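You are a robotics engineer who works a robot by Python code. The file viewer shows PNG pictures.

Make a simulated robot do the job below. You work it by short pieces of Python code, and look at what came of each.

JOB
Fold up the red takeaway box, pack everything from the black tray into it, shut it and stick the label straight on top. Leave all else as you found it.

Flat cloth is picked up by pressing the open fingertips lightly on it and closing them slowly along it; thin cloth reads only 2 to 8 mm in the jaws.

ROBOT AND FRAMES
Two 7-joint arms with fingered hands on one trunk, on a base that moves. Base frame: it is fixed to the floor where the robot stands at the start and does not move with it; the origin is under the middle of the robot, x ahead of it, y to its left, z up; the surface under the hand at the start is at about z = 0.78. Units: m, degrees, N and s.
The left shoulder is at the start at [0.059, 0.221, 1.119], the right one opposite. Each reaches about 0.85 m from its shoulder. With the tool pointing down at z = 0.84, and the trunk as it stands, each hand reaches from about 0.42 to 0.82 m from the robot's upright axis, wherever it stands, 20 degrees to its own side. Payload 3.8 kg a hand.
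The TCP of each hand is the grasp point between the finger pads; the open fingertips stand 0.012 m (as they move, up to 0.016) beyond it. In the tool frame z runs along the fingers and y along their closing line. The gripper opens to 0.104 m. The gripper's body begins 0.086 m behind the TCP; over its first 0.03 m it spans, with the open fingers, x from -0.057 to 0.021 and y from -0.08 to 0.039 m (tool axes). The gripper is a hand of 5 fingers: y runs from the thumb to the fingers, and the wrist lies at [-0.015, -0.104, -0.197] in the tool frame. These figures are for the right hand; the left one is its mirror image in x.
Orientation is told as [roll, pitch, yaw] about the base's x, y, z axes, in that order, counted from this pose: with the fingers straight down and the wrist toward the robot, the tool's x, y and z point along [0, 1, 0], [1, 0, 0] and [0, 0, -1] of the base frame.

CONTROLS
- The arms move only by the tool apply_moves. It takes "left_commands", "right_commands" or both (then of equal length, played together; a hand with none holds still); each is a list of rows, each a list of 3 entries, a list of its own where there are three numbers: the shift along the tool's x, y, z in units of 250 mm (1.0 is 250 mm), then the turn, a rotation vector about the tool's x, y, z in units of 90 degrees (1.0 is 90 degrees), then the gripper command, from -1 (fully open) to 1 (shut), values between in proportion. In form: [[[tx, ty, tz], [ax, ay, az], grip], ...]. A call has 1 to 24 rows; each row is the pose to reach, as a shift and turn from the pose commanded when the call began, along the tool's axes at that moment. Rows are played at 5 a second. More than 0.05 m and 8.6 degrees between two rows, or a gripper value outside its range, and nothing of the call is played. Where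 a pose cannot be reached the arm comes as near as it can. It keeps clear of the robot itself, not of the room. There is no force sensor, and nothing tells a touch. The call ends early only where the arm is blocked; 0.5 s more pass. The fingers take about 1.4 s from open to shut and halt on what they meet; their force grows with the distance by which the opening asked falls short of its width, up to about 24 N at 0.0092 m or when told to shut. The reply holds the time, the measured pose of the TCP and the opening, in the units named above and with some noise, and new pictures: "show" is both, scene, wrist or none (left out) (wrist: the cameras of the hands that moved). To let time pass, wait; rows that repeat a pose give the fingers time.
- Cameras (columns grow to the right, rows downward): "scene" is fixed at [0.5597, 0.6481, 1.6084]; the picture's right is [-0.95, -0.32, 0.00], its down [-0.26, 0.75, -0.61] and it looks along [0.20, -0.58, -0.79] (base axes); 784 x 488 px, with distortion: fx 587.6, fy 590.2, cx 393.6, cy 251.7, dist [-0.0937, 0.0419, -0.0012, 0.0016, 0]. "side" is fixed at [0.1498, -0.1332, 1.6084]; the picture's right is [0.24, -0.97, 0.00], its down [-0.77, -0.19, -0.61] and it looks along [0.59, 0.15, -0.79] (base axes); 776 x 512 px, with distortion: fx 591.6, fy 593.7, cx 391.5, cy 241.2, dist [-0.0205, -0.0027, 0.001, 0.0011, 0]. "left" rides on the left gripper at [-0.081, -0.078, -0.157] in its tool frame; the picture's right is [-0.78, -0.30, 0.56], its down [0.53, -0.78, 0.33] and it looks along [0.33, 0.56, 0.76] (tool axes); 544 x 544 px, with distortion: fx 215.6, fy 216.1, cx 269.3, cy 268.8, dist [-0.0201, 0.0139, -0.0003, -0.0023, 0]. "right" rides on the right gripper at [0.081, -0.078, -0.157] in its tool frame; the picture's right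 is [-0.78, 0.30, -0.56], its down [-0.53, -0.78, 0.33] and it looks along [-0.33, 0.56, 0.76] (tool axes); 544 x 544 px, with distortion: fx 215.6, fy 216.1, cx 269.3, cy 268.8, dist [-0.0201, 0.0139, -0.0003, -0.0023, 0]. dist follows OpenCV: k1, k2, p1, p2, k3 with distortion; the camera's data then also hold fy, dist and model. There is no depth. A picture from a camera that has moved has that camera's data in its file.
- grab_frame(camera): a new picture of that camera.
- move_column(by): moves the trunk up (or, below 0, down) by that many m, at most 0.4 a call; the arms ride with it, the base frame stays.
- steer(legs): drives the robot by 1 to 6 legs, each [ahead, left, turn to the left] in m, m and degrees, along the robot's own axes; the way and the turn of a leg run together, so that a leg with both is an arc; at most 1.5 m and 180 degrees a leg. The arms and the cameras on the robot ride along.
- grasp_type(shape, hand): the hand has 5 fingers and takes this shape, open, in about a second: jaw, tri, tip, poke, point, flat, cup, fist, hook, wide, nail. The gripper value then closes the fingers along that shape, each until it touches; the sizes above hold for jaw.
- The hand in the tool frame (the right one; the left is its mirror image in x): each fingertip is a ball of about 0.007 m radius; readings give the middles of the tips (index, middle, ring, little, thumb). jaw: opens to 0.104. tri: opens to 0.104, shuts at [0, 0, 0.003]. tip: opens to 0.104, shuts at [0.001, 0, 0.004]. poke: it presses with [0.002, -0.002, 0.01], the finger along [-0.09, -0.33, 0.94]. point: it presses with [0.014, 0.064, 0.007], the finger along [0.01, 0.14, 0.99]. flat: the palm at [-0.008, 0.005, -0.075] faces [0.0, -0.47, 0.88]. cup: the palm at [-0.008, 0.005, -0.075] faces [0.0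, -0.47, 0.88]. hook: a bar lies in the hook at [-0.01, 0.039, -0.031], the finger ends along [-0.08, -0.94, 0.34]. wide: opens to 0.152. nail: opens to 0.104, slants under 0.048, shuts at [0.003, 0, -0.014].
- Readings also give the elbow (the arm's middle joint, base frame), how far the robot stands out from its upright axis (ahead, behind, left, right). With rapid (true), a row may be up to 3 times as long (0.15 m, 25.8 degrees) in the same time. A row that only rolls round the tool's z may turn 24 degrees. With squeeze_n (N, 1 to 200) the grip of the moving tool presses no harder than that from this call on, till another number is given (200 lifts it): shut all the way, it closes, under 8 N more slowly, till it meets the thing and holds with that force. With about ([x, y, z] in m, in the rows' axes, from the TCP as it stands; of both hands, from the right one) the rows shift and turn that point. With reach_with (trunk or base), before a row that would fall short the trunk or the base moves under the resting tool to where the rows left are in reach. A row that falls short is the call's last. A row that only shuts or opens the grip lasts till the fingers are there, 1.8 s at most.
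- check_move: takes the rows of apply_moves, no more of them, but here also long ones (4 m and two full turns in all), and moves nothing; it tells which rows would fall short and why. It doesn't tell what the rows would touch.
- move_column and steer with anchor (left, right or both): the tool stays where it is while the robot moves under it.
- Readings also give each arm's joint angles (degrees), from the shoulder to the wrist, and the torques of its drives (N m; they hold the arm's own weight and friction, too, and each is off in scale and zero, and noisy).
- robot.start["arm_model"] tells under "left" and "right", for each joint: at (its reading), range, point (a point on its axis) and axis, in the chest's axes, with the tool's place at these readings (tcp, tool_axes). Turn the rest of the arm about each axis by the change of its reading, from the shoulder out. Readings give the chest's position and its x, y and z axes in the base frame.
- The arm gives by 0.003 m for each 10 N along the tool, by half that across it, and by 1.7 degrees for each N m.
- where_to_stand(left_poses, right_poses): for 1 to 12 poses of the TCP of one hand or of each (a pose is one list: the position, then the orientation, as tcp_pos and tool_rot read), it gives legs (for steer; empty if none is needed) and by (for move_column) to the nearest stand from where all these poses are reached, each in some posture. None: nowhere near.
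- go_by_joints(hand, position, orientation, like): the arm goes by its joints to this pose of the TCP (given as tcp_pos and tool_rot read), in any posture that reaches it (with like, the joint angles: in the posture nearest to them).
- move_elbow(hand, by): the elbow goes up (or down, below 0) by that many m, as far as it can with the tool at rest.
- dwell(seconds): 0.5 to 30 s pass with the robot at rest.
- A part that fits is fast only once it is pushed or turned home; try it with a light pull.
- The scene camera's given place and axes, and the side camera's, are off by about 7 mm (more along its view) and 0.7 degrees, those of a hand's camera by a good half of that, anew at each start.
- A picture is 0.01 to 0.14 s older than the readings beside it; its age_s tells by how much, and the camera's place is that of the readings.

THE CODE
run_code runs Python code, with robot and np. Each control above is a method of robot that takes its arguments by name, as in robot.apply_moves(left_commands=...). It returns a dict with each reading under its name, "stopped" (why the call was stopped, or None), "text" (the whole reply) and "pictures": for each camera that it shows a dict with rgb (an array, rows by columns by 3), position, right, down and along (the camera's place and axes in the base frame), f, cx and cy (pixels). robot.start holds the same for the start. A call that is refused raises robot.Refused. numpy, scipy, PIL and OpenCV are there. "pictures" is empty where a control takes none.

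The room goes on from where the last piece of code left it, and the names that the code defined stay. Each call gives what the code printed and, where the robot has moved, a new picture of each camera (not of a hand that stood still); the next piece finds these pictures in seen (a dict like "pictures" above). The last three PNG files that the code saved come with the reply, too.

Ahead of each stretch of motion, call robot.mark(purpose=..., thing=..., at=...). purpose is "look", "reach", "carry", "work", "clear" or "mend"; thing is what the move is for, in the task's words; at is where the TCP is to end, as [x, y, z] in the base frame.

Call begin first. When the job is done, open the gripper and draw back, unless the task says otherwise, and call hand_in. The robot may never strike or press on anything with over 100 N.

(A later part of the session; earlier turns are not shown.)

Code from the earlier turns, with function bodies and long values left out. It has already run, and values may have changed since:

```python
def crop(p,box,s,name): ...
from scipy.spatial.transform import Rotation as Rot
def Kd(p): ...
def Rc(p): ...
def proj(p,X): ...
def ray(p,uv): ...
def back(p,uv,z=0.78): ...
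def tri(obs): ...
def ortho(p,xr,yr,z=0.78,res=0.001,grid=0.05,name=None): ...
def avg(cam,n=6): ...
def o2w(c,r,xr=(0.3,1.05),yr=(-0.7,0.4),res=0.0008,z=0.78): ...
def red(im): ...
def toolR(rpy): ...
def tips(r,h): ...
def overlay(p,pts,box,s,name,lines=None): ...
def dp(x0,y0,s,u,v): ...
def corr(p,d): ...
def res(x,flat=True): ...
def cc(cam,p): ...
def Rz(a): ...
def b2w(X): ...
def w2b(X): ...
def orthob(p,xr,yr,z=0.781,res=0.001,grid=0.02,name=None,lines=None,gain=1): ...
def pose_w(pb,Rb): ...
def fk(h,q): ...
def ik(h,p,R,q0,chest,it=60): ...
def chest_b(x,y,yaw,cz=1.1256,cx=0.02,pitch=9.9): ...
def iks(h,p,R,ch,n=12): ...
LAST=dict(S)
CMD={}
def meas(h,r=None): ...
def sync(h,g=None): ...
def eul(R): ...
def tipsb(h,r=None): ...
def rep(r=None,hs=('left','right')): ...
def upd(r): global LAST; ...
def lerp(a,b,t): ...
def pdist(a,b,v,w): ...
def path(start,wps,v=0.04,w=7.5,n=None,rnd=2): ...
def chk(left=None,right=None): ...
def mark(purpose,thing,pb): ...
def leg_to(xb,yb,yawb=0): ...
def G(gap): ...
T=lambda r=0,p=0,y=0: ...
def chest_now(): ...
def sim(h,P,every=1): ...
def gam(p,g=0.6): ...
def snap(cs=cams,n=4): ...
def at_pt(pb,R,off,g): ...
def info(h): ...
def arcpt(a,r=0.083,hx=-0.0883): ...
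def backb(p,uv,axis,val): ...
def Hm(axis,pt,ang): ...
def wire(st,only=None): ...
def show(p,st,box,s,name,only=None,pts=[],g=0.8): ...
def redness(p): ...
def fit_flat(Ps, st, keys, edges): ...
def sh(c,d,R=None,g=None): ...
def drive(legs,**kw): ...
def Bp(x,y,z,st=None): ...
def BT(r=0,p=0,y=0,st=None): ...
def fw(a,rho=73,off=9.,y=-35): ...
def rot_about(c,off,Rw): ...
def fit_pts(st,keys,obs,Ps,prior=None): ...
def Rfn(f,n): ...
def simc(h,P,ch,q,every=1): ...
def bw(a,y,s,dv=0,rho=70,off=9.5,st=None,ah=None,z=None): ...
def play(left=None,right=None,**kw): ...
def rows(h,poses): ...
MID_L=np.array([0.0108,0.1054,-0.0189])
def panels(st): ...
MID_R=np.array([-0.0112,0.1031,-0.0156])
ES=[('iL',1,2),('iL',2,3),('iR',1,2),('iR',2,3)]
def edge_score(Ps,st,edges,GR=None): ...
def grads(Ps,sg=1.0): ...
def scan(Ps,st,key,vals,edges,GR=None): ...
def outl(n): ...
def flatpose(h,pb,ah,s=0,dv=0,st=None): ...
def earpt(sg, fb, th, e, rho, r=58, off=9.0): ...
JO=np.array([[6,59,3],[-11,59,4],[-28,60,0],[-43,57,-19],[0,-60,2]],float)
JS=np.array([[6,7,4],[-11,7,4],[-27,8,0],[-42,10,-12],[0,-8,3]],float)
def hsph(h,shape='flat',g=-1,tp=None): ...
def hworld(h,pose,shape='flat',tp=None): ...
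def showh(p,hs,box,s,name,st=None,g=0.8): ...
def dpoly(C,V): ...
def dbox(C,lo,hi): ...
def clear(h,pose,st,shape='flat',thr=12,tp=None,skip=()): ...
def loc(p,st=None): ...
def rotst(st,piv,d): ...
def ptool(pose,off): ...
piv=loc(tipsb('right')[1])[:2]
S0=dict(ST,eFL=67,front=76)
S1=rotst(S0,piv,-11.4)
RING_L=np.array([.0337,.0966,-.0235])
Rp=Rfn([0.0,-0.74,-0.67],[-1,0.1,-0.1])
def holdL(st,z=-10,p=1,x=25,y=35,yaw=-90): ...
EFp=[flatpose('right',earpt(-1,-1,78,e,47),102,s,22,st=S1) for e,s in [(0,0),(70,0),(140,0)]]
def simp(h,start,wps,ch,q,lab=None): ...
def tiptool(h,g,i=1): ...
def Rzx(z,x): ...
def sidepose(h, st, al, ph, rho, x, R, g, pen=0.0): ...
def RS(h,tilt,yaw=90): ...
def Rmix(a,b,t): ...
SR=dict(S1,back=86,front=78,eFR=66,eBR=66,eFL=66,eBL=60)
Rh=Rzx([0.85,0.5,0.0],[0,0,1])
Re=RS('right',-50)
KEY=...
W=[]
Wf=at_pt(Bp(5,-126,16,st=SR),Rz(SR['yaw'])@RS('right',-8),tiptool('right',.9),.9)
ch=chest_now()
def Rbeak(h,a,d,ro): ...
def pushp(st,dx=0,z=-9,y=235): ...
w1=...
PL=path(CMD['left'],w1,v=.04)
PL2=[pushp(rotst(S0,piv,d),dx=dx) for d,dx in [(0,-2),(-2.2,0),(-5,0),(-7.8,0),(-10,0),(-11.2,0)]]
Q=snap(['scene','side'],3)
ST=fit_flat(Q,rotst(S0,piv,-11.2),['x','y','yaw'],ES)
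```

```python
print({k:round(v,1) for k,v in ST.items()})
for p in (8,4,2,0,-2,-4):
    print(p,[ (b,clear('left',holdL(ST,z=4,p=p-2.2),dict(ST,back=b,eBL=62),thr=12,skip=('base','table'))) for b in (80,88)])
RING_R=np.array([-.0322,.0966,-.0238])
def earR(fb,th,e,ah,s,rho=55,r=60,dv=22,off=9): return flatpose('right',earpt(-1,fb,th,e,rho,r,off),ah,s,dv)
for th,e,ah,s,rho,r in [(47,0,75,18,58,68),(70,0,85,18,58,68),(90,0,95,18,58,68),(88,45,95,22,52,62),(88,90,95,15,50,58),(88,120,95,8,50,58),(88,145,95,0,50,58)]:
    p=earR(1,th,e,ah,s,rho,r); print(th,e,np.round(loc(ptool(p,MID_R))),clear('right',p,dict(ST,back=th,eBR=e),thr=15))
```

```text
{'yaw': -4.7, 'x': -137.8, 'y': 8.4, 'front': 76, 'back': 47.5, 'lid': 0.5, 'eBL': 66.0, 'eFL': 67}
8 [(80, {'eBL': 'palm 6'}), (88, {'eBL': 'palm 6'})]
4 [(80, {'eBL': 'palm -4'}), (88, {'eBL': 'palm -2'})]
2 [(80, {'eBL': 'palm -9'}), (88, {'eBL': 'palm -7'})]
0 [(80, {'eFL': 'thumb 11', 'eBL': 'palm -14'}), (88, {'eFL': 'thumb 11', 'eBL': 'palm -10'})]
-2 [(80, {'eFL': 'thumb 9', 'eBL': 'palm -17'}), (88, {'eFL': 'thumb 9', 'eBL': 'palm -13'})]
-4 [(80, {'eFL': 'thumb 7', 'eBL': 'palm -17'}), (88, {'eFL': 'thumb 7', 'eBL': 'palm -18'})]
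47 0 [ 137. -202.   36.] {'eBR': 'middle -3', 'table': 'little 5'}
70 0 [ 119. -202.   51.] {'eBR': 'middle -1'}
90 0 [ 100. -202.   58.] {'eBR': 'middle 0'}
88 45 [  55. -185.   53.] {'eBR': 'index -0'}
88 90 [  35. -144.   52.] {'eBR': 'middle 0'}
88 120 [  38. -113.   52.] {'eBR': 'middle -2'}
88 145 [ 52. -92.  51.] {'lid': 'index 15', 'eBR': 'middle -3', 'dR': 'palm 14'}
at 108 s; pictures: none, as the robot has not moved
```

```python
def contact(h,pose,st,n,shape='flat'):
    C,r,N=hworld(h,pose,shape); V=panels(st)[n]; E=np.concatenate([np.linspace(a,b,25) for a,b in zip(V,np.roll(V,-1,0))])
    D=np.linalg.norm(E[:,None]-C[None],axis=2)-r[None]-.00125; i,j=np.unravel_index(D.argmin(),D.shape)
    nr=(E[i]-C[j]); nr/=np.linalg.norm(nr)
    return N[j],round(D[i,j]*1000),np.round(loc(E[i],st)).astype(int).tolist(),np.round(nr@Rz(st['yaw']),2).tolist()
for x,yaw in [(25,-90),(15,-90),(8,-90),(25,-84),(0,-90)]:
  for p in (4,2,0):
    ps=holdL(ST,z=4,p=p-2.2,x=x,yaw=yaw); s=dict(ST,back=87,eBL=62,front=80,eFL=64)
    print(x,yaw,p,contact('left',ps,s,'eBL'),contact('left',ps,s,'eFL'))
```

```text
25 -90 4 ('palm', -2, [58, 154, 79], [0.37, 0.76, -0.54]) ('thumb', 16, [-25, 173, 78], [-0.84, 0.43, -0.33])
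25 -90 2 ('palm', -6, [58, 154, 79], [0.5, 0.77, -0.39]) ('thumb', 14, [-25, 173, 78], [-0.91, 0.37, -0.21])
25 -90 0 ('palm', -10, [49, 159, 79], [-0.12, -0.04, -0.99]) ('thumb', 12, [-23, 173, 67], [-0.74, 0.65, -0.15])
15 -90 4 ('palm', 1, [44, 161, 79], [0.23, 0.43, -0.87]) ('thumb', 8, [-25, 173, 78], [-0.71, 0.56, -0.43])
15 -90 2 ('palm', -4, [44, 161, 79], [0.31, 0.36, -0.88]) ('thumb', 5, [-25, 173, 78], [-0.81, 0.51, -0.29])
15 -90 0 ('palm', -9, [42, 163, 79], [0.23, 0.36, -0.9]) ('thumb', 3, [-25, 173, 78], [-0.9, 0.43, -0.1])
8 -90 4 ('palm', 2, [40, 164, 79], [0.32, 0.51, -0.8]) ('thumb', 4, [-25, 173, 78], [-0.53, 0.67, -0.51])
8 -90 2 ('palm', -2, [40, 164, 79], [0.42, 0.46, -0.78]) ('thumb', 0, [-25, 173, 78], [-0.65, 0.66, -0.38])
8 -90 0 ('palm', -7, [39, 164, 78], [0.5, 0.43, -0.75]) ('thumb', -3, [-25, 173, 78], [-0.78, 0.61, -0.15])
25 -84 4 ('palm', 0, [42, 163, 79], [0.24, 0.39, -0.89]) ('thumb', 8, [-25, 173, 78], [-0.6, 0.67, -0.43])
25 -84 2 ('palm', -5, [40, 164, 79], [0.19, 0.4, -0.9]) ('thumb', 5, [-25, 173, 78], [-0.69, 0.66, -0.3])
25 -84 0 ('palm', -9, [40, 164, 79], [0.32, 0.28, -0.91]) ('thumb', 2, [-25, 173, 78], [-0.78, 0.62, -0.11])
0 -90 4 ('palm', 6, [39, 164, 78], [0.56, 0.45, -0.7]) ('thumb', 0, [-30, 170, 79], [-0.47, 0.7, -0.54])
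0 -90 2 ('palm', 2, [36, 166, 77], [0.54, 0.46, -0.7]) ('thumb', -4, [-28, 171, 78], [-0.47, 0.77, -0.43])
0 -90 0 ('palm', -3, [34, 167, 76], [0.57, 0.46, -0.68]) ('thumb', -8, [-26, 172, 78], [-0.44, 0.87, -0.19])
at 108 s; pictures: none, as the robot has not moved
```

```python
def hh(a,b,sa='flat',sb='flat'):
    A,ra,_=hworld('left',a,sa); B,rb,_=hworld('right',b,sb); return round(1000*(np.linalg.norm(A[:,None]-B[None],axis=2)-ra[:,None]-rb[None]).min())
H15=holdL(ST,z=-8,p=15,x=20)
wl=[pushp(ST,-10,z=45),at_pt(Bp(-60,215,125),Rmix(pushp(ST)[1],H15[1],.45),MID_L,-1),at_pt(Bp(5,90,120),Rmix(pushp(ST)[1],H15[1],.9),MID_L,-1),holdL(ST,z=45,p=15,x=20),holdL(ST,z=14,p=15,x=20)]
E0=earR(1,47,0,75,18,60,68)
R0_=CMD['right'][1]
wr=[at_pt(Bp(28,-28,70),R0_,MID_R,-1),at_pt(Bp(50,-170,135),Rmix(R0_,E0[1],.35),MID_R,-1),at_pt(Bp(135,-265,85),Rmix(R0_,E0[1],.85),MID_R,-1),sh(E0,Bp(12,-45,6)-Bp(0,0,0)),sh(E0,Bp(6,0,-1)-Bp(0,0,0))]
PLh=path(CMD['left'],wl,v=.045); PRh=path(CMD['right'],wr,v=.045); n=max(len(PLh),len(PRh)); print(len(PLh),len(PRh))
PLh=path(CMD['left'],wl,v=.045,n=n); PRh=path(CMD['right'],wr,v=.045,n=n)
for a,b in zip(PLh,PRh): print(np.round(loc(ptool(a,MID_L))),clear('left',a,ST),'|',np.round(loc(ptool(b,MID_R))),clear('right',b,ST),hh(a,b))
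chk(PLh,PRh);
```

```text
14 14
[-111.  212.   44.] {} | [ 25. -27.  32.] {} 184
[-100.  212.   69.] {} | [ 30. -44.  66.] {} 214
[-89. 213.  85.] {} | [ 36. -74.  89.] {} 247
[-79. 213.  98.] {} | [  41. -108.  105.] {} 286
[-68. 208. 109.] {} | [  49. -139.  115.] {} 319
[-57. 199. 117.] {} | [  59. -166.  119.] {} 344
[-46. 185. 122.] {} | [  71. -188.  118.] {} 362
[-34. 168. 125.] {} | [  84. -208.  113.] {} 370
[-22. 144. 124.] {} | [  99. -225.  104.] {} 366
[-10. 120. 120.] {} | [ 113. -240.   95.] {} 361
[  1.  94. 110.] {} | [ 127. -252.   85.] {} 351
[12. 66. 88.] {} | [ 139. -258.   71.] {} 335
[18. 44. 54.] {} | [ 148. -244.   48.] {'food': 'palm 6'} 302
[20. 35. 14.] {'base': 'middle 5', 'table': 'middle 8'} | [ 145. -202.   37.] {'eBR': 'middle 4', 'table': 'little 6'} 253
every row is in reach
left fingertips at the last pose, as now bent (base frame): [[0.486, -0.039, 0.802], [0.505, -0.054, 0.794], [0.528, -0.055, 0.801], [0.554, -0.046, 0.819], [0.469, 0.002, 0.834]]
right fingertips at the last pose, as now bent (base frame): [[0.548, -0.324, 0.847], [0.546, -0.323, 0.822], [0.533, -0.336, 0.807], [0.514, -0.361, 0.798], [0.537, -0.352, 0.892]]
at 108 s; pictures: scene, side
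```

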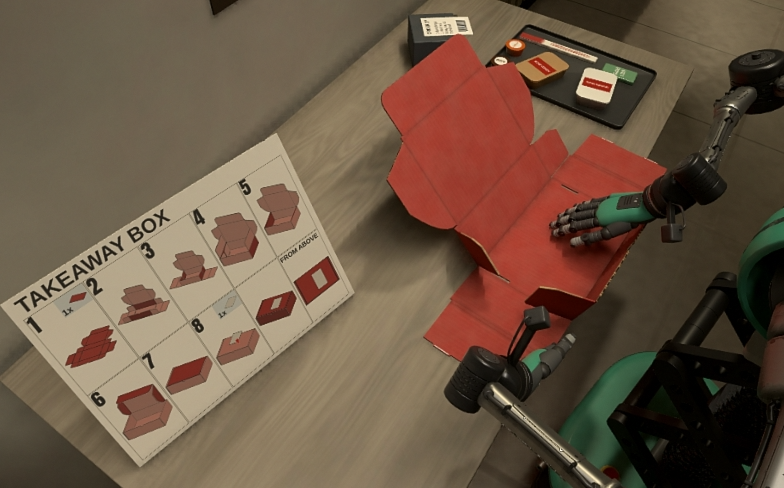

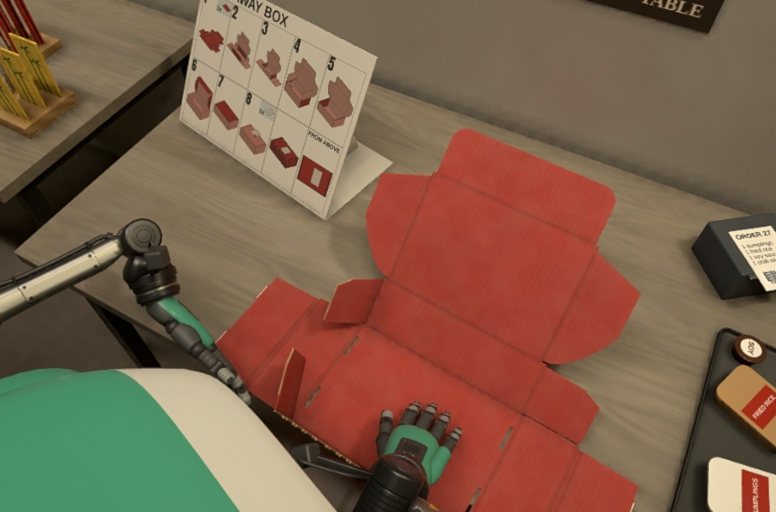

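```python
E0=earR(1,47,0,75,18,61,68,dv=27)
wr=[at_pt(Bp(28,-28,70),R0_,MID_R,-1),at_pt(Bp(50,-170,135),Rmix(R0_,E0[1],.35),MID_R,-1),at_pt(Bp(135,-260,88),Rmix(R0_,E0[1],.85),MID_R,-1),sh(E0,Bp(12,-38,8)-Bp(0,0,0)),sh(E0,Bp(6,0,0)-Bp(0,0,0))]
PRh=path(CMD['right'],wr,v=.045,n=14)
print([clear('right',b,ST,thr=15) for b in PRh[-4:]])
mark('reach','box base (hold it) and right back ear',PRh[-1][0])
play(left=PLh+[holdL(ST,z=0,p=15,x=20),holdL(ST,z=-9,p=15,x=20)],right=PRh)
PR=[earR(1,th,0,75+(th-47)*20/43,18,60,68,dv=27-(th-47)*4/43) for th in (52,60,68,76,84,90,94)]
PLo=[holdL(ST,z=-9,p=p,x=20) for p in (15,15,15,15,14,12,9,6,3.5,2)]
mark('work','back wall (raise it)',PR[-1][0]); play(left=PLo,right=PR)
Q=snap(['scene','side','left','right'],3)
ST=fit_flat({k:Q[k] for k in ('scene','side')},ST,['x','y','yaw'],ES); ST['back']=86; ST['eBR']=5
show(Q['scene'],ST,(300,0,784,420),2.6,'a.png'); show(Q['side'],ST,(100,0,776,512),2,'b.png'); info('left')
```

```text
[{}, {}, {}, {'eBR': 'middle 4', 'table': 'little 11'}]
left p [-115.   145.5  786.4] rpy [  0.9  12.1 -94.6] err [ 2.1 -3.3  4.9] [-3.  -0.6 -0.1] gap 0.0001 flat q [-52, 116, 36, 117, 109, -40, -49]
right p [ -85.8 -251.1  885.9] rpy [80.8 29.3 40.6] err [-0.  -3.1  7.8] [-0.1 -0.2  0.1] gap 0.0959 flat q [68, 34, -54, 47, 124, -101, 8]
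left p [-113.9  142.7  764.5] rpy [  1.   -0.6 -95. ] err [ 3.3 -5.4  7.2] [-2.7 -0.8 -0.3] gap 0.0001 flat q [-60, 111, 38, 112, 128, -35, -75]
right p [-150.9 -246.8  871.4] rpy [68.5 10.3 35.7] err [ 0.2 -1.5  6.2] [-0.1 -0.1 -0.3] gap 0.0959 flat q [50, 52, -47, 80, 130, -82, -6]
30 rms 1.02 {'x': -138.36, 'y': 7.25, 'yaw': -4.75}
left tips_tool [[-11.0, 96.2, -25.9], [11.3, 107.8, -21.9], [33.7, 96.8, -24.1], [55.1, 75.9, -36.8], [-41.6, 55.8, -47.3]] 
   tips [[-133.6, 48.2, 791.2], [-112.4, 34.6, 787.7], [-89.1, 43.7, 790.2], [-66.2, 62.8, 803.0], [-160.9, 91.3, 811.6]] 
   tq [4.29, 1.16, 0.85, -3.2, -1.77, -0.56, -0.06]
at 116 s; pictures: scene, right, left, side, a.png, b.png
```

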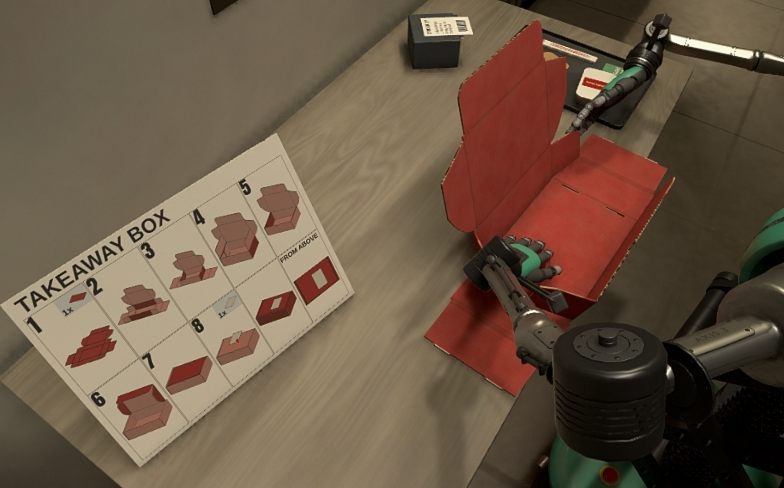

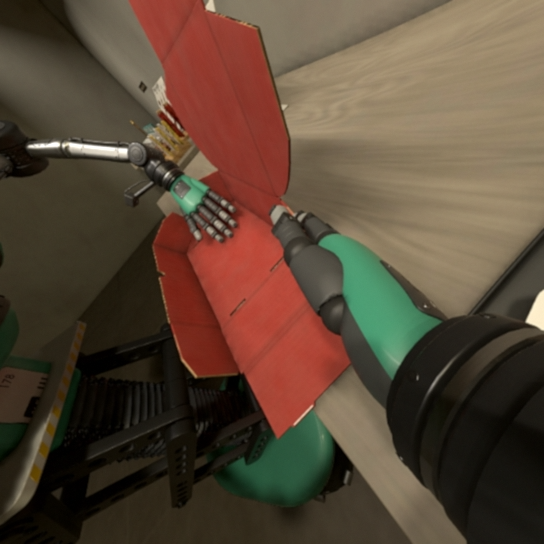

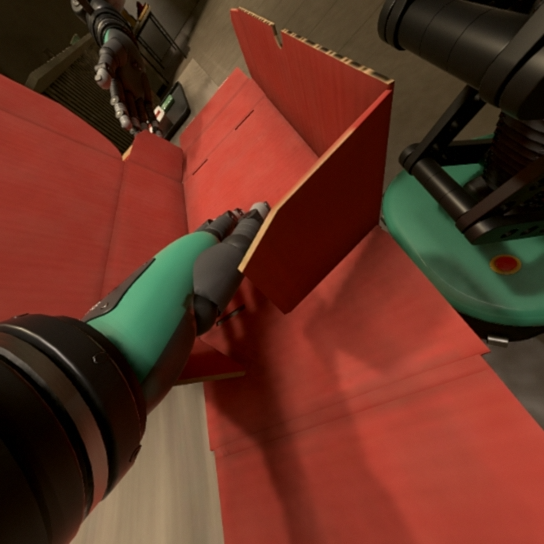

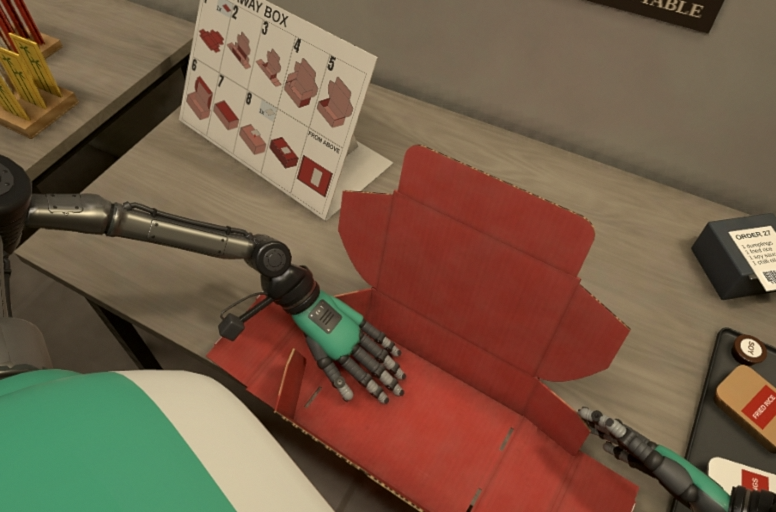

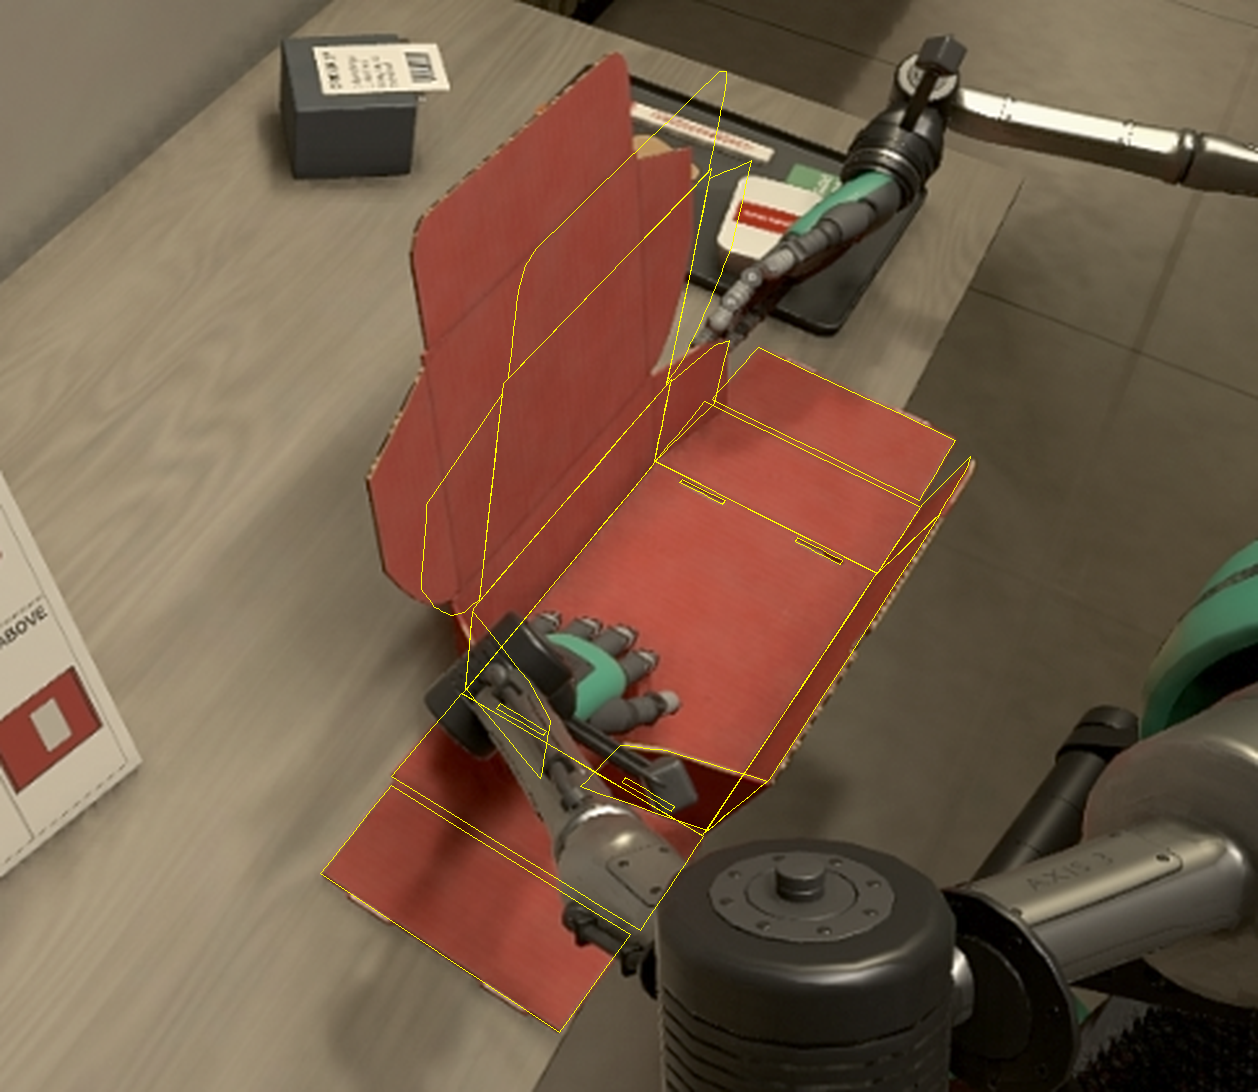

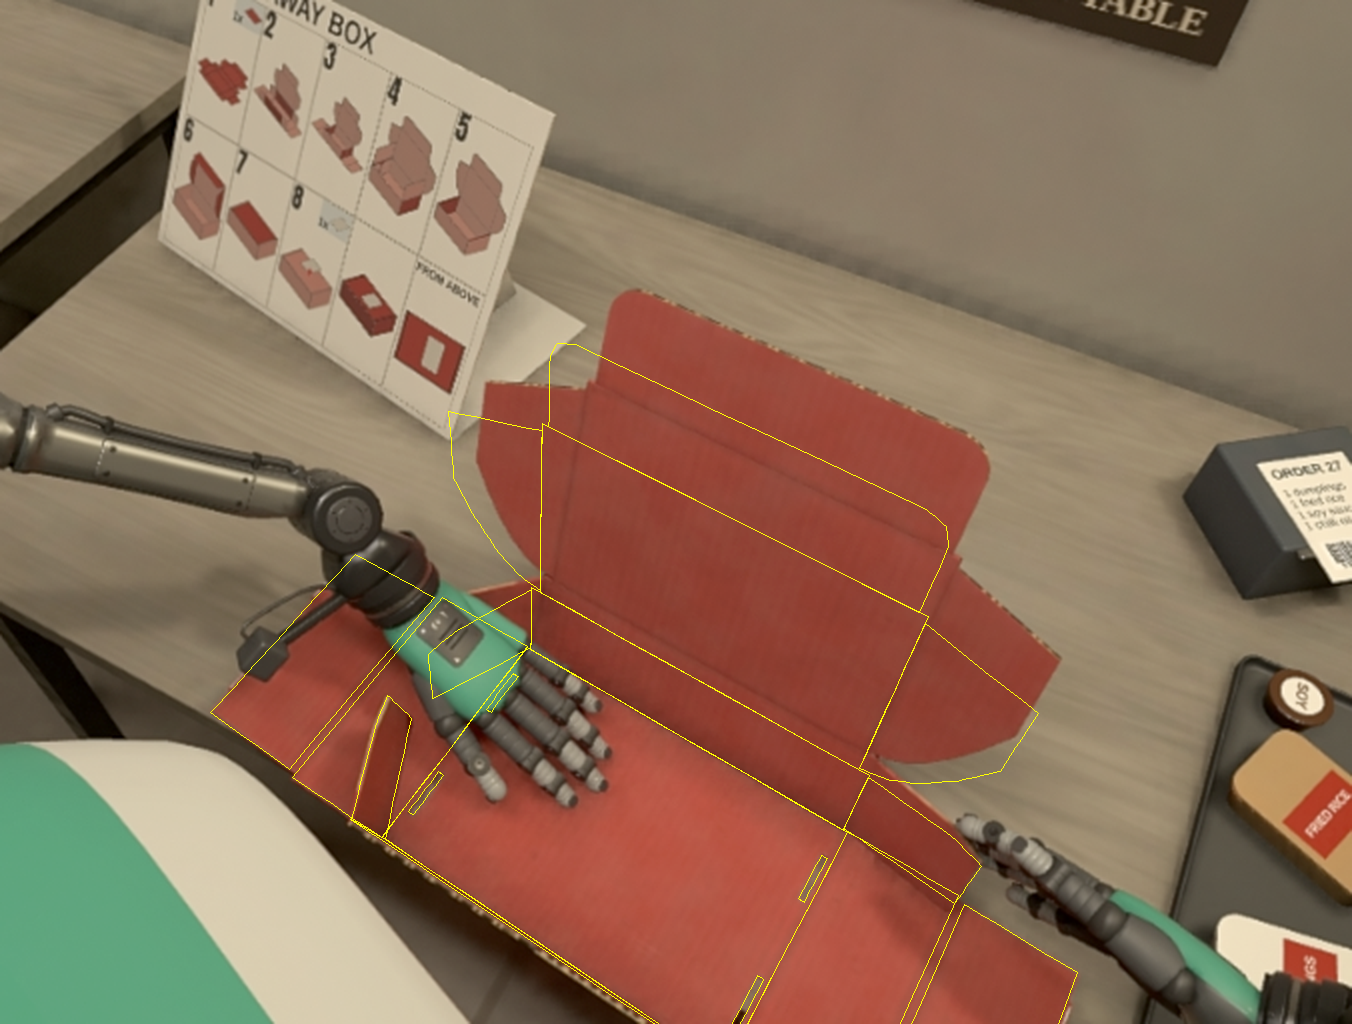

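```python
GR=grads(Q)
scan(Q,ST,'back',np.arange(66,90,.5),outl('tuck')+outl('dL')+outl('dR'),GR)
scan(Q,ST,'eBL',np.arange(10,70,1.),outl('eBL'),GR)
scan(Q,ST,'eBR',np.arange(0,50,1.),outl('eBR'),GR)
hs=[hworld(h,meas(h)+(-1,),tp=np.array(LAST[h+'_fingertips'])*1000*([-1,1,1] if h=='left' else 1)) for h in ('left','right')]
show(Q['side'],ST,(240,230,700,512),3,'a.png'); show(Q['left'],ST,(0,60,420,544),2.4,'b.png'); show(Q['right'],ST,(100,80,400,330),4,'c.png')
print(contact('left',meas('left')+(-1,),ST,'eBL'))
```

```text
back 74.5 contrast 2.42
eBL 52.0 contrast 1.25
eBR 15.0 contrast 1.48
('palm', 3, [57, 178, 85], [0.54, 0.6, -0.6])
at 116 s; pictures: a.png, b.png, c.png
```

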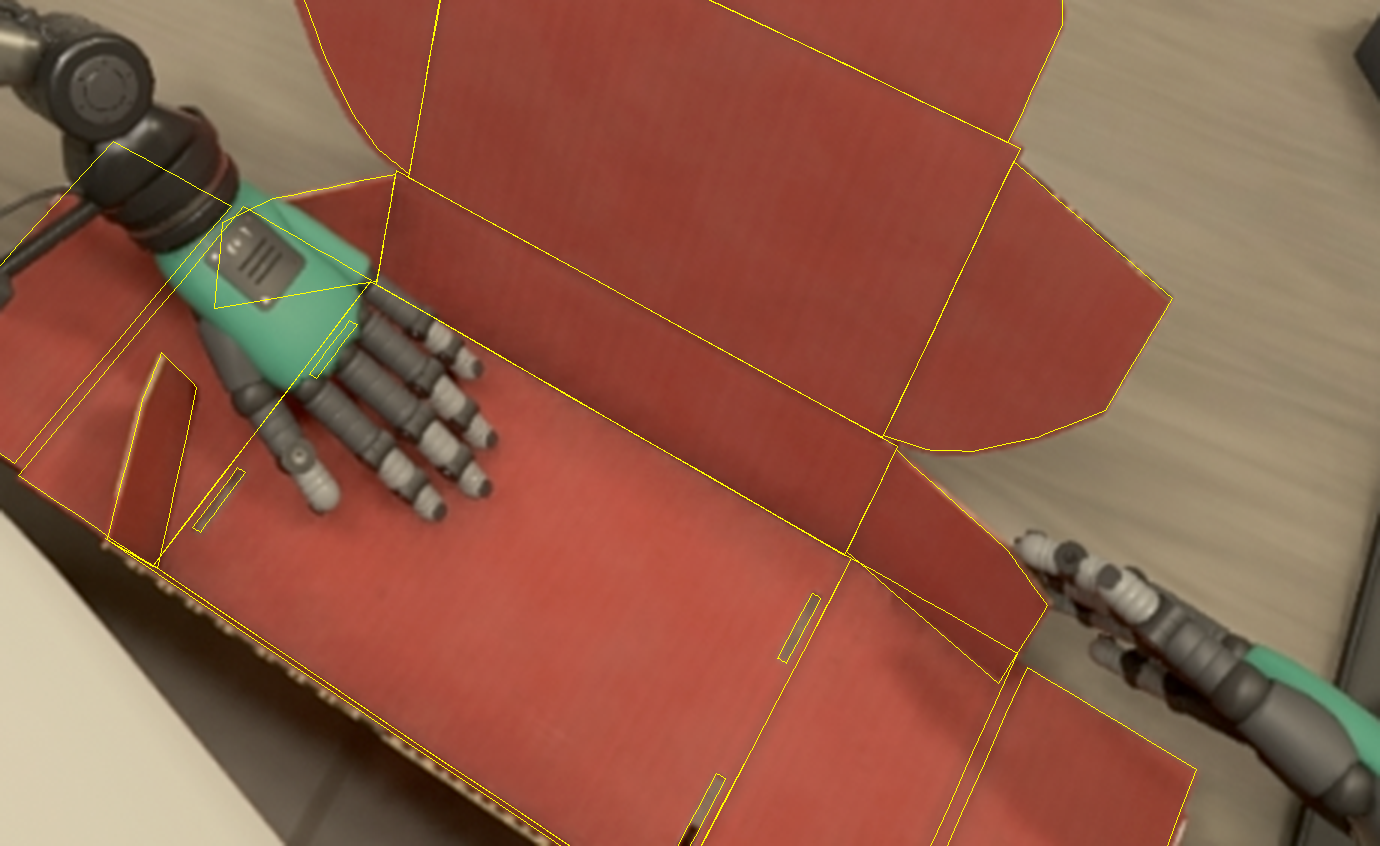

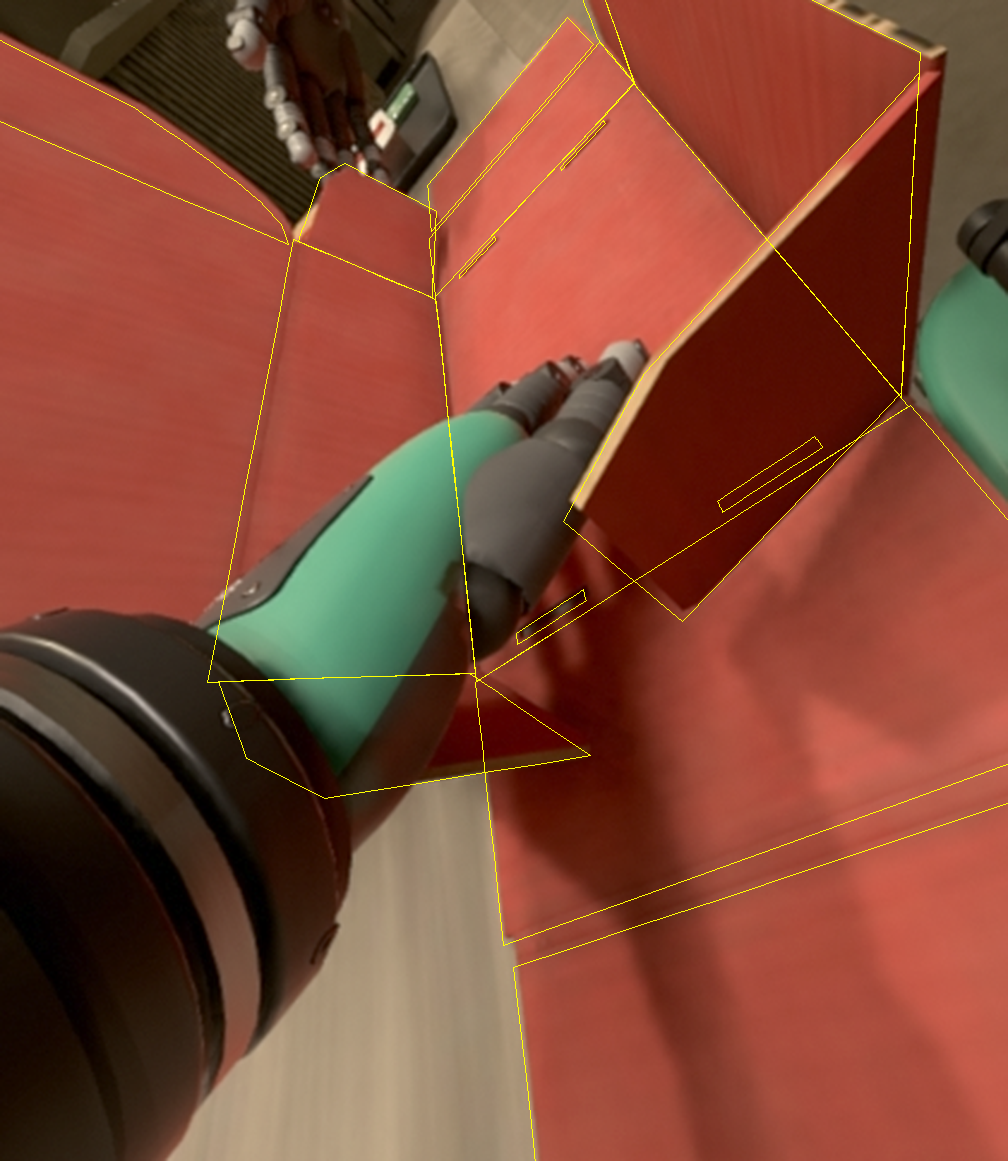

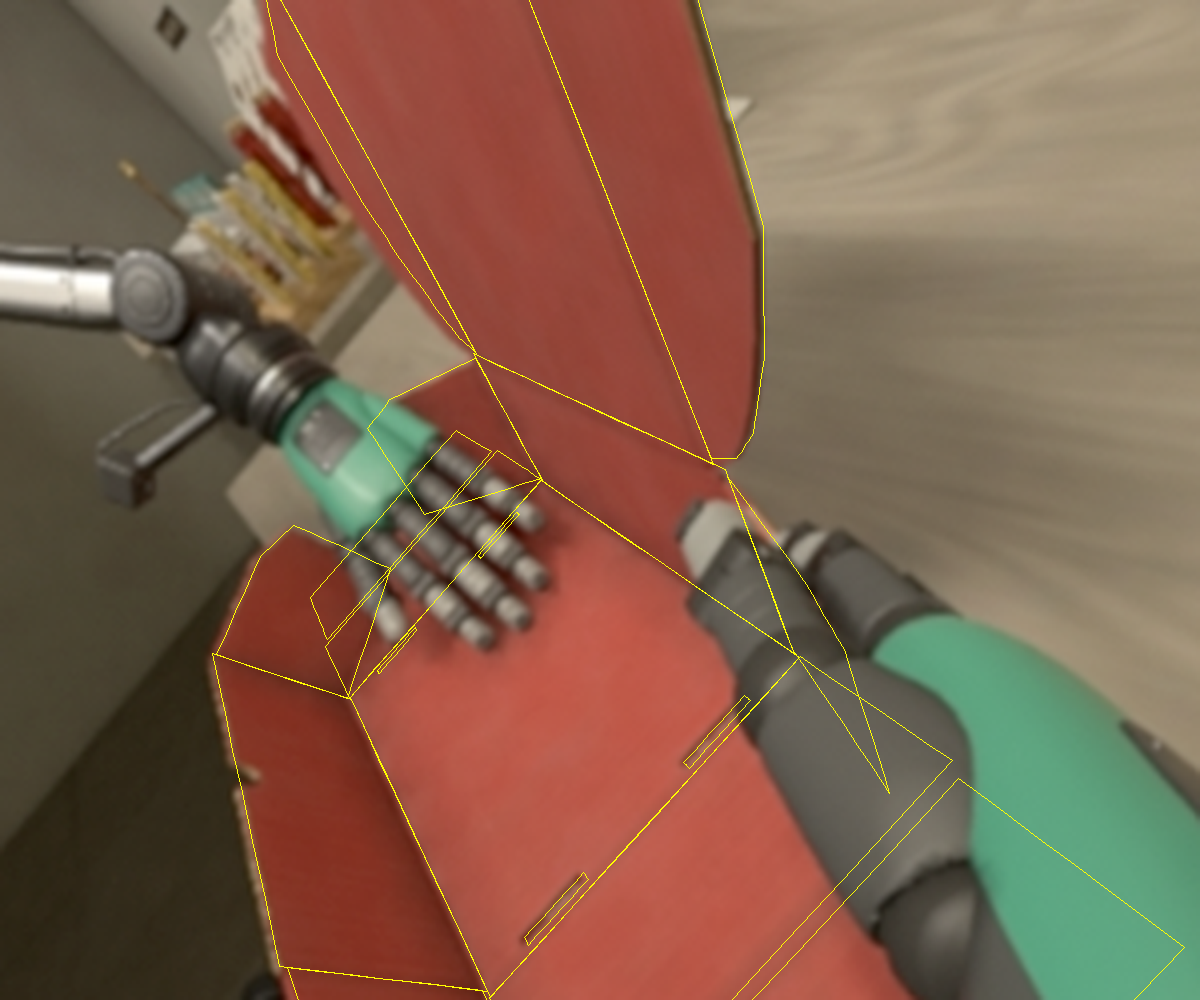

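```python
sync('right')
def dense(h,pose):
    S=[]
    for x in np.linspace(8,-43,8):
        for t in np.linspace(0,1,24): S.append(np.r_[np.array([x,18,-84])*(1-t)+np.array([-15+(x+17)*.62,-38,-122])*t,15+4*t])
    for t in np.linspace(0,1,30): S.append(np.r_[np.array([-15,-58,-146])*(1-t)+np.array([-15,-104,-197])*t,32+8*t])
    for t in np.linspace(0,1,20): S.append(np.r_[np.array([6,-30,-108])*(1-t)+np.array([27,8,-74])*t,17-4*t])
    S=np.array(S)/1000
    if h=='left': S[:,0]*=-1
    return loc(S[:,:3]@pose[1].T+pose[0]),S[:,3]*1000
def trap(pose,ths=(88,85,82,79,76,73)):
    C,r=dense('left',pose); out=[]
    for th in ths:
        for e in np.arange(66,25,-1.):
            V=loc(panels(dict(ST,back=th,eBL=e))['eBL']); E=np.concatenate([np.linspace(V[i],V[i+1],40) for i in (2,3)])
            D=np.linalg.norm(E[:,None]-C[None],axis=2)-r[None]+1.0; i,j=np.unravel_index(D.argmin(),D.shape)
            if D[i,j]>=0: break
        if e==66: out.append('%d:free(%.0f)'%(th,D[i,j])); continue
        P=E[i]; n=(P-C[j]); n/=np.linalg.norm(n); t=np.radians(th); ax=np.array([np.cos(t),0,np.sin(t)])
        Jt=np.cross([0,-1,0],P-[91,0,0]); Je=np.cross(ax,P-[91,134.5,0]); Q=np.array([158*np.cos(t)+4*(th-74),-1.16*(66-e)])
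        J=np.array([Jt,Je]); F0=np.linalg.pinv(J)@Q; nl=np.cross(Jt,Je); nl/=np.linalg.norm(nl)
        Fs=F0+np.linspace(-6,6,241)[:,None]*nl; an=np.degrees(np.arccos(Fs@n/np.linalg.norm(Fs,axis=1)))
        out.append('%d:e%d a%.0f'%(th,e,an.min()))
    return out
print(loc(ptool(meas('left'),MID_L)))
print('now',trap(meas('left')+(-1,)))
for x,y,yaw,ps in [(23,27,-90,(-1,-2.5,-4)),(30,27,-90,(-1,-2.5,-4)),(23,0,-90,(-4,-5.5,-7)),(30,0,-90,(-4,-5.5,-7)),(23,-20,-90,(-5,-6.5,-8)),(30,-20,-90,(-5,-6.5,-8)),(30,-35,-90,(-7,-8.5,-10))]:
    for p in ps: print(x,y,yaw,p,trap(holdL(ST,z=6,p=p,x=x,y=y,yaw=yaw)))
```

```text
[23.20681973 31.81345026  3.188287  ]
now ['88:e54 a36', '85:e54 a32', '82:e54 a35', '79:e55 a47', '76:e56 a45', '73:e56 a45']
23 27 -90 -1 ['88:e60 a31', '85:e59 a35', '82:e59 a29', '79:e58 a38', '76:e59 a44', '73:e59 a44']
23 27 -90 -2.5 ['88:e53 a29', '85:e53 a32', '82:e53 a30', '79:e54 a41', '76:e55 a46', '73:e55 a38']
23 27 -90 -4 ['88:e47 a29', '85:e47 a33', '82:e48 a40', '79:e49 a46', '76:e51 a41', '73:e51 a43']
30 27 -90 -1 ['88:e54 a30', '85:e55 a31', '82:e55 a35', '79:e55 a31', '76:e55 a38', '73:e56 a45']
30 27 -90 -2.5 ['88:e47 a36', '85:e48 a31', '82:e49 a33', '79:e50 a31', '76:e51 a41', '73:e52 a47']
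30 27 -90 -4 ['88:e41 a36', '85:e43 a36', '82:e44 a33', '79:e45 a45', '76:e47 a44', '73:e48 a43']
23 0 -90 -4 ['88:free(3)', '85:free(2)', '82:free(0)', '79:e65 a46', '76:e65 a54', '73:free(0)']
23 0 -90 -5.5 ['88:e62 a30', '85:e60 a36', '82:e60 a46', '79:e60 a58', '76:e61 a65', '73:e62 a70']
23 0 -90 -7 ['88:e54 a37', '85:e55 a48', '82:e56 a56', '79:e57 a67', '76:e58 a72', '73:e58 a20']
30 0 -90 -4 ['88:free(1)', '85:free(0)', '82:e64 a29', '79:e63 a41', '76:e62 a53', '73:e63 a62']
30 0 -90 -5.5 ['88:e57 a29', '85:e57 a32', '82:e57 a41', '79:e57 a52', '76:e58 a60', '73:e60 a70']
30 0 -90 -7 ['88:e49 a38', '85:e50 a45', '82:e52 a51', '79:e53 a61', '76:e55 a67', '73:e54 a23']
23 -20 -90 -5 ['88:free(11)', '85:free(10)', '82:free(9)', '79:free(8)', '76:free(7)', '73:free(6)']
23 -20 -90 -6.5 ['88:free(6)', '85:free(5)', '82:free(4)', '79:free(3)', '76:free(2)', '73:free(1)']
23 -20 -90 -8 ['88:free(2)', '85:free(0)', '82:e64 a21', '79:e63 a28', '76:e62 a36', '73:e61 a43']
30 -20 -90 -5 ['88:free(9)', '85:free(8)', '82:free(6)', '79:free(6)', '76:free(5)', '73:free(4)']
30 -20 -90 -6.5 ['88:free(4)', '85:free(3)', '82:free(2)', '79:free(1)', '76:e65 a27', '73:e64 a34']
30 -20 -90 -8 ['88:free(0)', '85:e59 a19', '82:e58 a28', '79:e58 a33', '76:e58 a38', '73:e58 a43']
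30 -35 -90 -7 ['88:free(7)', '85:free(6)', '82:free(4)', '79:free(4)', '76:free(4)', '73:free(4)']
30 -35 -90 -8.5 ['88:free(2)', '85:free(0)', '82:e65 a40', '79:e65 a41', '76:e65 a42', '73:e64 a44']
30 -35 -90 -10 ['88:e59 a29', '85:e58 a33', '82:e58 a38', '79:e58 a39', '76:e59 a39', '73:e59 a40']
at 116 s; pictures: none, as the robot has not moved
```

```python
KB=[(73,28,58,64,92,20),(66,50,53,60,86,20),(57,72,47,58,78,16),(48,92,43,58,72,12),(42,115,40,58,67,6),(37,135,38,58,63,2),(35,150,38,58,62,0)]
WB=[earR(1,th,e,ah,s,rho,r,dv=20) for th,e,rho,r,ah,s in KB]
for k,p in zip(KB,WB): print(k,np.round(loc(ptool(p,MID_R))),clear('right',p,dict(ST,back=k[0],eBR=k[1]),thr=15),clear('right',p,dict(ST,back=70,eBR=k[1]),thr=5,skip=('eBR',)),hh(meas('left')+(-1,),p))
PB=path(CMD['right'],WB,v=.022,w=6); print(len(PB)); chk(right=PB);
```

```text
(73, 28, 58, 64, 92, 20) [  87. -195.   62.] {'eBR': 'index 0'} {} 230
(66, 50, 53, 60, 86, 20) [  76. -180.   65.] {'eBR': 'index -2'} {} 213
(57, 72, 47, 58, 78, 16) [  73. -161.   68.] {'eBR': 'index 1'} {} 195
(48, 92, 43, 58, 72, 12) [  76. -141.   71.] {'eBR': 'middle 0'} {} 179
(42, 115, 40, 58, 67, 6) [  83. -118.   69.] {'eBR': 'middle -2'} {'dR': 'index 4'} 159
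(37, 135, 38, 58, 63, 2) [  93. -100.   61.] {'eBR': 'middle -3'} {'back': 'index -4', 'lid': 'index -7', 'dR': 'index -9'} 143
(35, 150, 38, 58, 62, 0) [101. -89.  52.] {'back': 'little 11', 'eBR': 'middle -3', 'food': 'wrist 11'} {'back': 'ring -9', 'lid': 'index -3', 'dR': 'thumb -5'} 133
9
right hand would fall short: row 9 (row 9: joint 6 at its end (1 is at the shoulder); short by 0.009 m and 2.0 degrees; the last pose is in reach with the trunk moved by -0.1 m; with reach_with the robot looks for a place from which the rows are in reach)
right fingertips at the last pose, as now bent (base frame): [[0.55, -0.204, 0.851], [0.54, -0.198, 0.83], [0.527, -0.211, 0.814], [0.513, -0.238, 0.803], [0.56, -0.243, 0.889]]
at 116 s; pictures: scene, side
```

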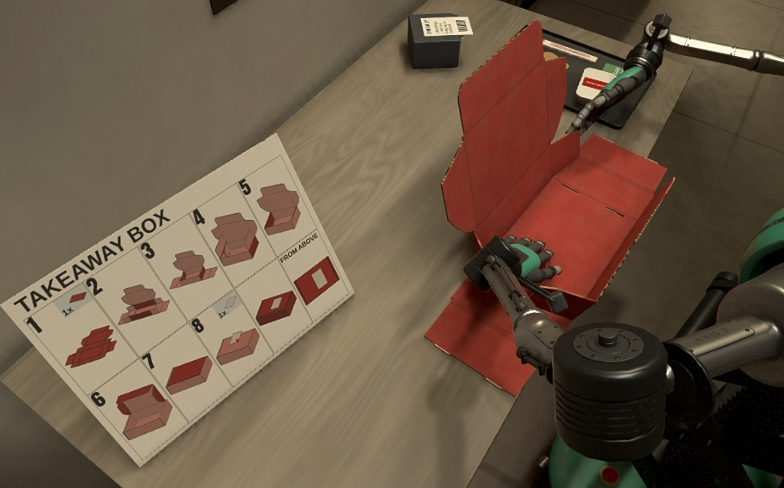

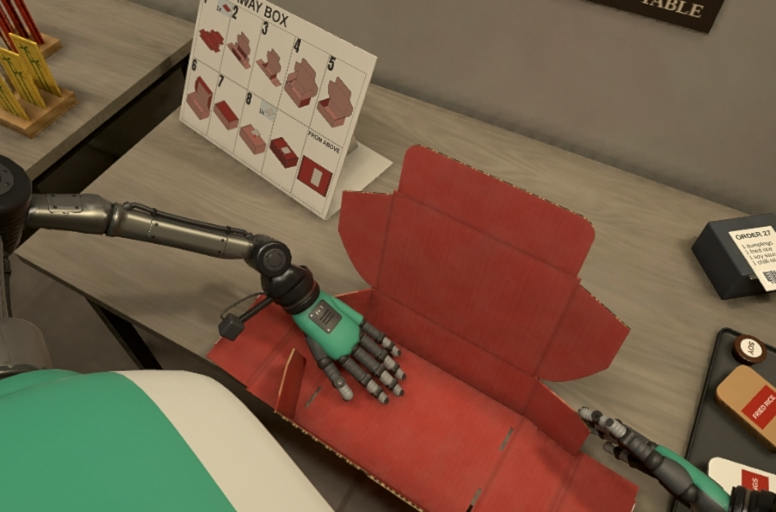

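```python
KB=[(73,28,58,64,92,20),(66,50,53,60,87,20),(57,72,47,58,81,19),(48,92,43,58,76,18),(42,115,40,58,72,17),(37,135,38,58,69,17),(35,147,38,58,68,17)]
WB=[earR(1,th,e,ah,s,rho,r,dv=20) for th,e,rho,r,ah,s in KB]
print([clear('right',p,dict(ST,back=k[0],eBR=k[1]),thr=15) for k,p in zip(KB,WB)])
PB=path(CMD['right'],WB,v=.022,w=6)
r=robot.check_move(right_commands=rows('right',PB)); print(r['text'][:100])
if 'every row' in r['text']:
    mark('work','right back ear (fold it in)',PB[-1][0]); play(right=PB)
    Q=snap(['scene','side','left','right'],3); GR=grads(Q)
    ST=fit_flat({k:Q[k] for k in ('scene','side')},ST,['x','y','yaw'],ES)
    scan(Q,ST,'back',np.arange(20,80,.5),outl('tuck')+outl('dL')+outl('dR'),GR)
    scan(Q,ST,'eBR',np.arange(90,175,1.),outl('eBR'),GR); scan(Q,ST,'eBL',np.arange(30,80,1.),outl('eBL'),GR)
    show(Q['scene'],ST,(300,0,784,420),2.6,'a.png'); show(Q['side'],ST,(200,100,776,512),2.2,'b.png')
```

```text
[{'eBR': 'index 0'}, {'eBR': 'index -2'}, {'eBR': 'index 0'}, {'eBR': 'middle 0'}, {'eBR': 'middle -1'}, {'eBR': 'middle -2'}, {'eBR': 'middle -2'}]
every row is in reach
right fingertips at the last pose, as now bent (base frame): [[0.543, -0.205, 
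left p [-114.1  143.3  766.3] rpy [  0.9  -0.9 -94.9] err [ 3.1 -4.9  9. ] [-3.  -0.7 -0.2] gap 0.0001 flat q [-60, 111, 38, 112, 128, -35, -75]
right p [-118.7 -140.8  895.3] rpy [92.6 29.1 45.3] err [-2.  -0.7 -0.9] [ 0.1 -0.2  0.5] gap 0.0959 flat q [57, 35, -54, 71, 131, -86, 22]
23 rms 1.16 {'x': -138.45, 'y': 7.16, 'yaw': -4.78}
back 38.0 contrast 2.49
eBR 153.0 contrast 1.24
eBL 51.0 contrast 1.41
at 118 s; pictures: scene, right, side, a.png, b.png
```

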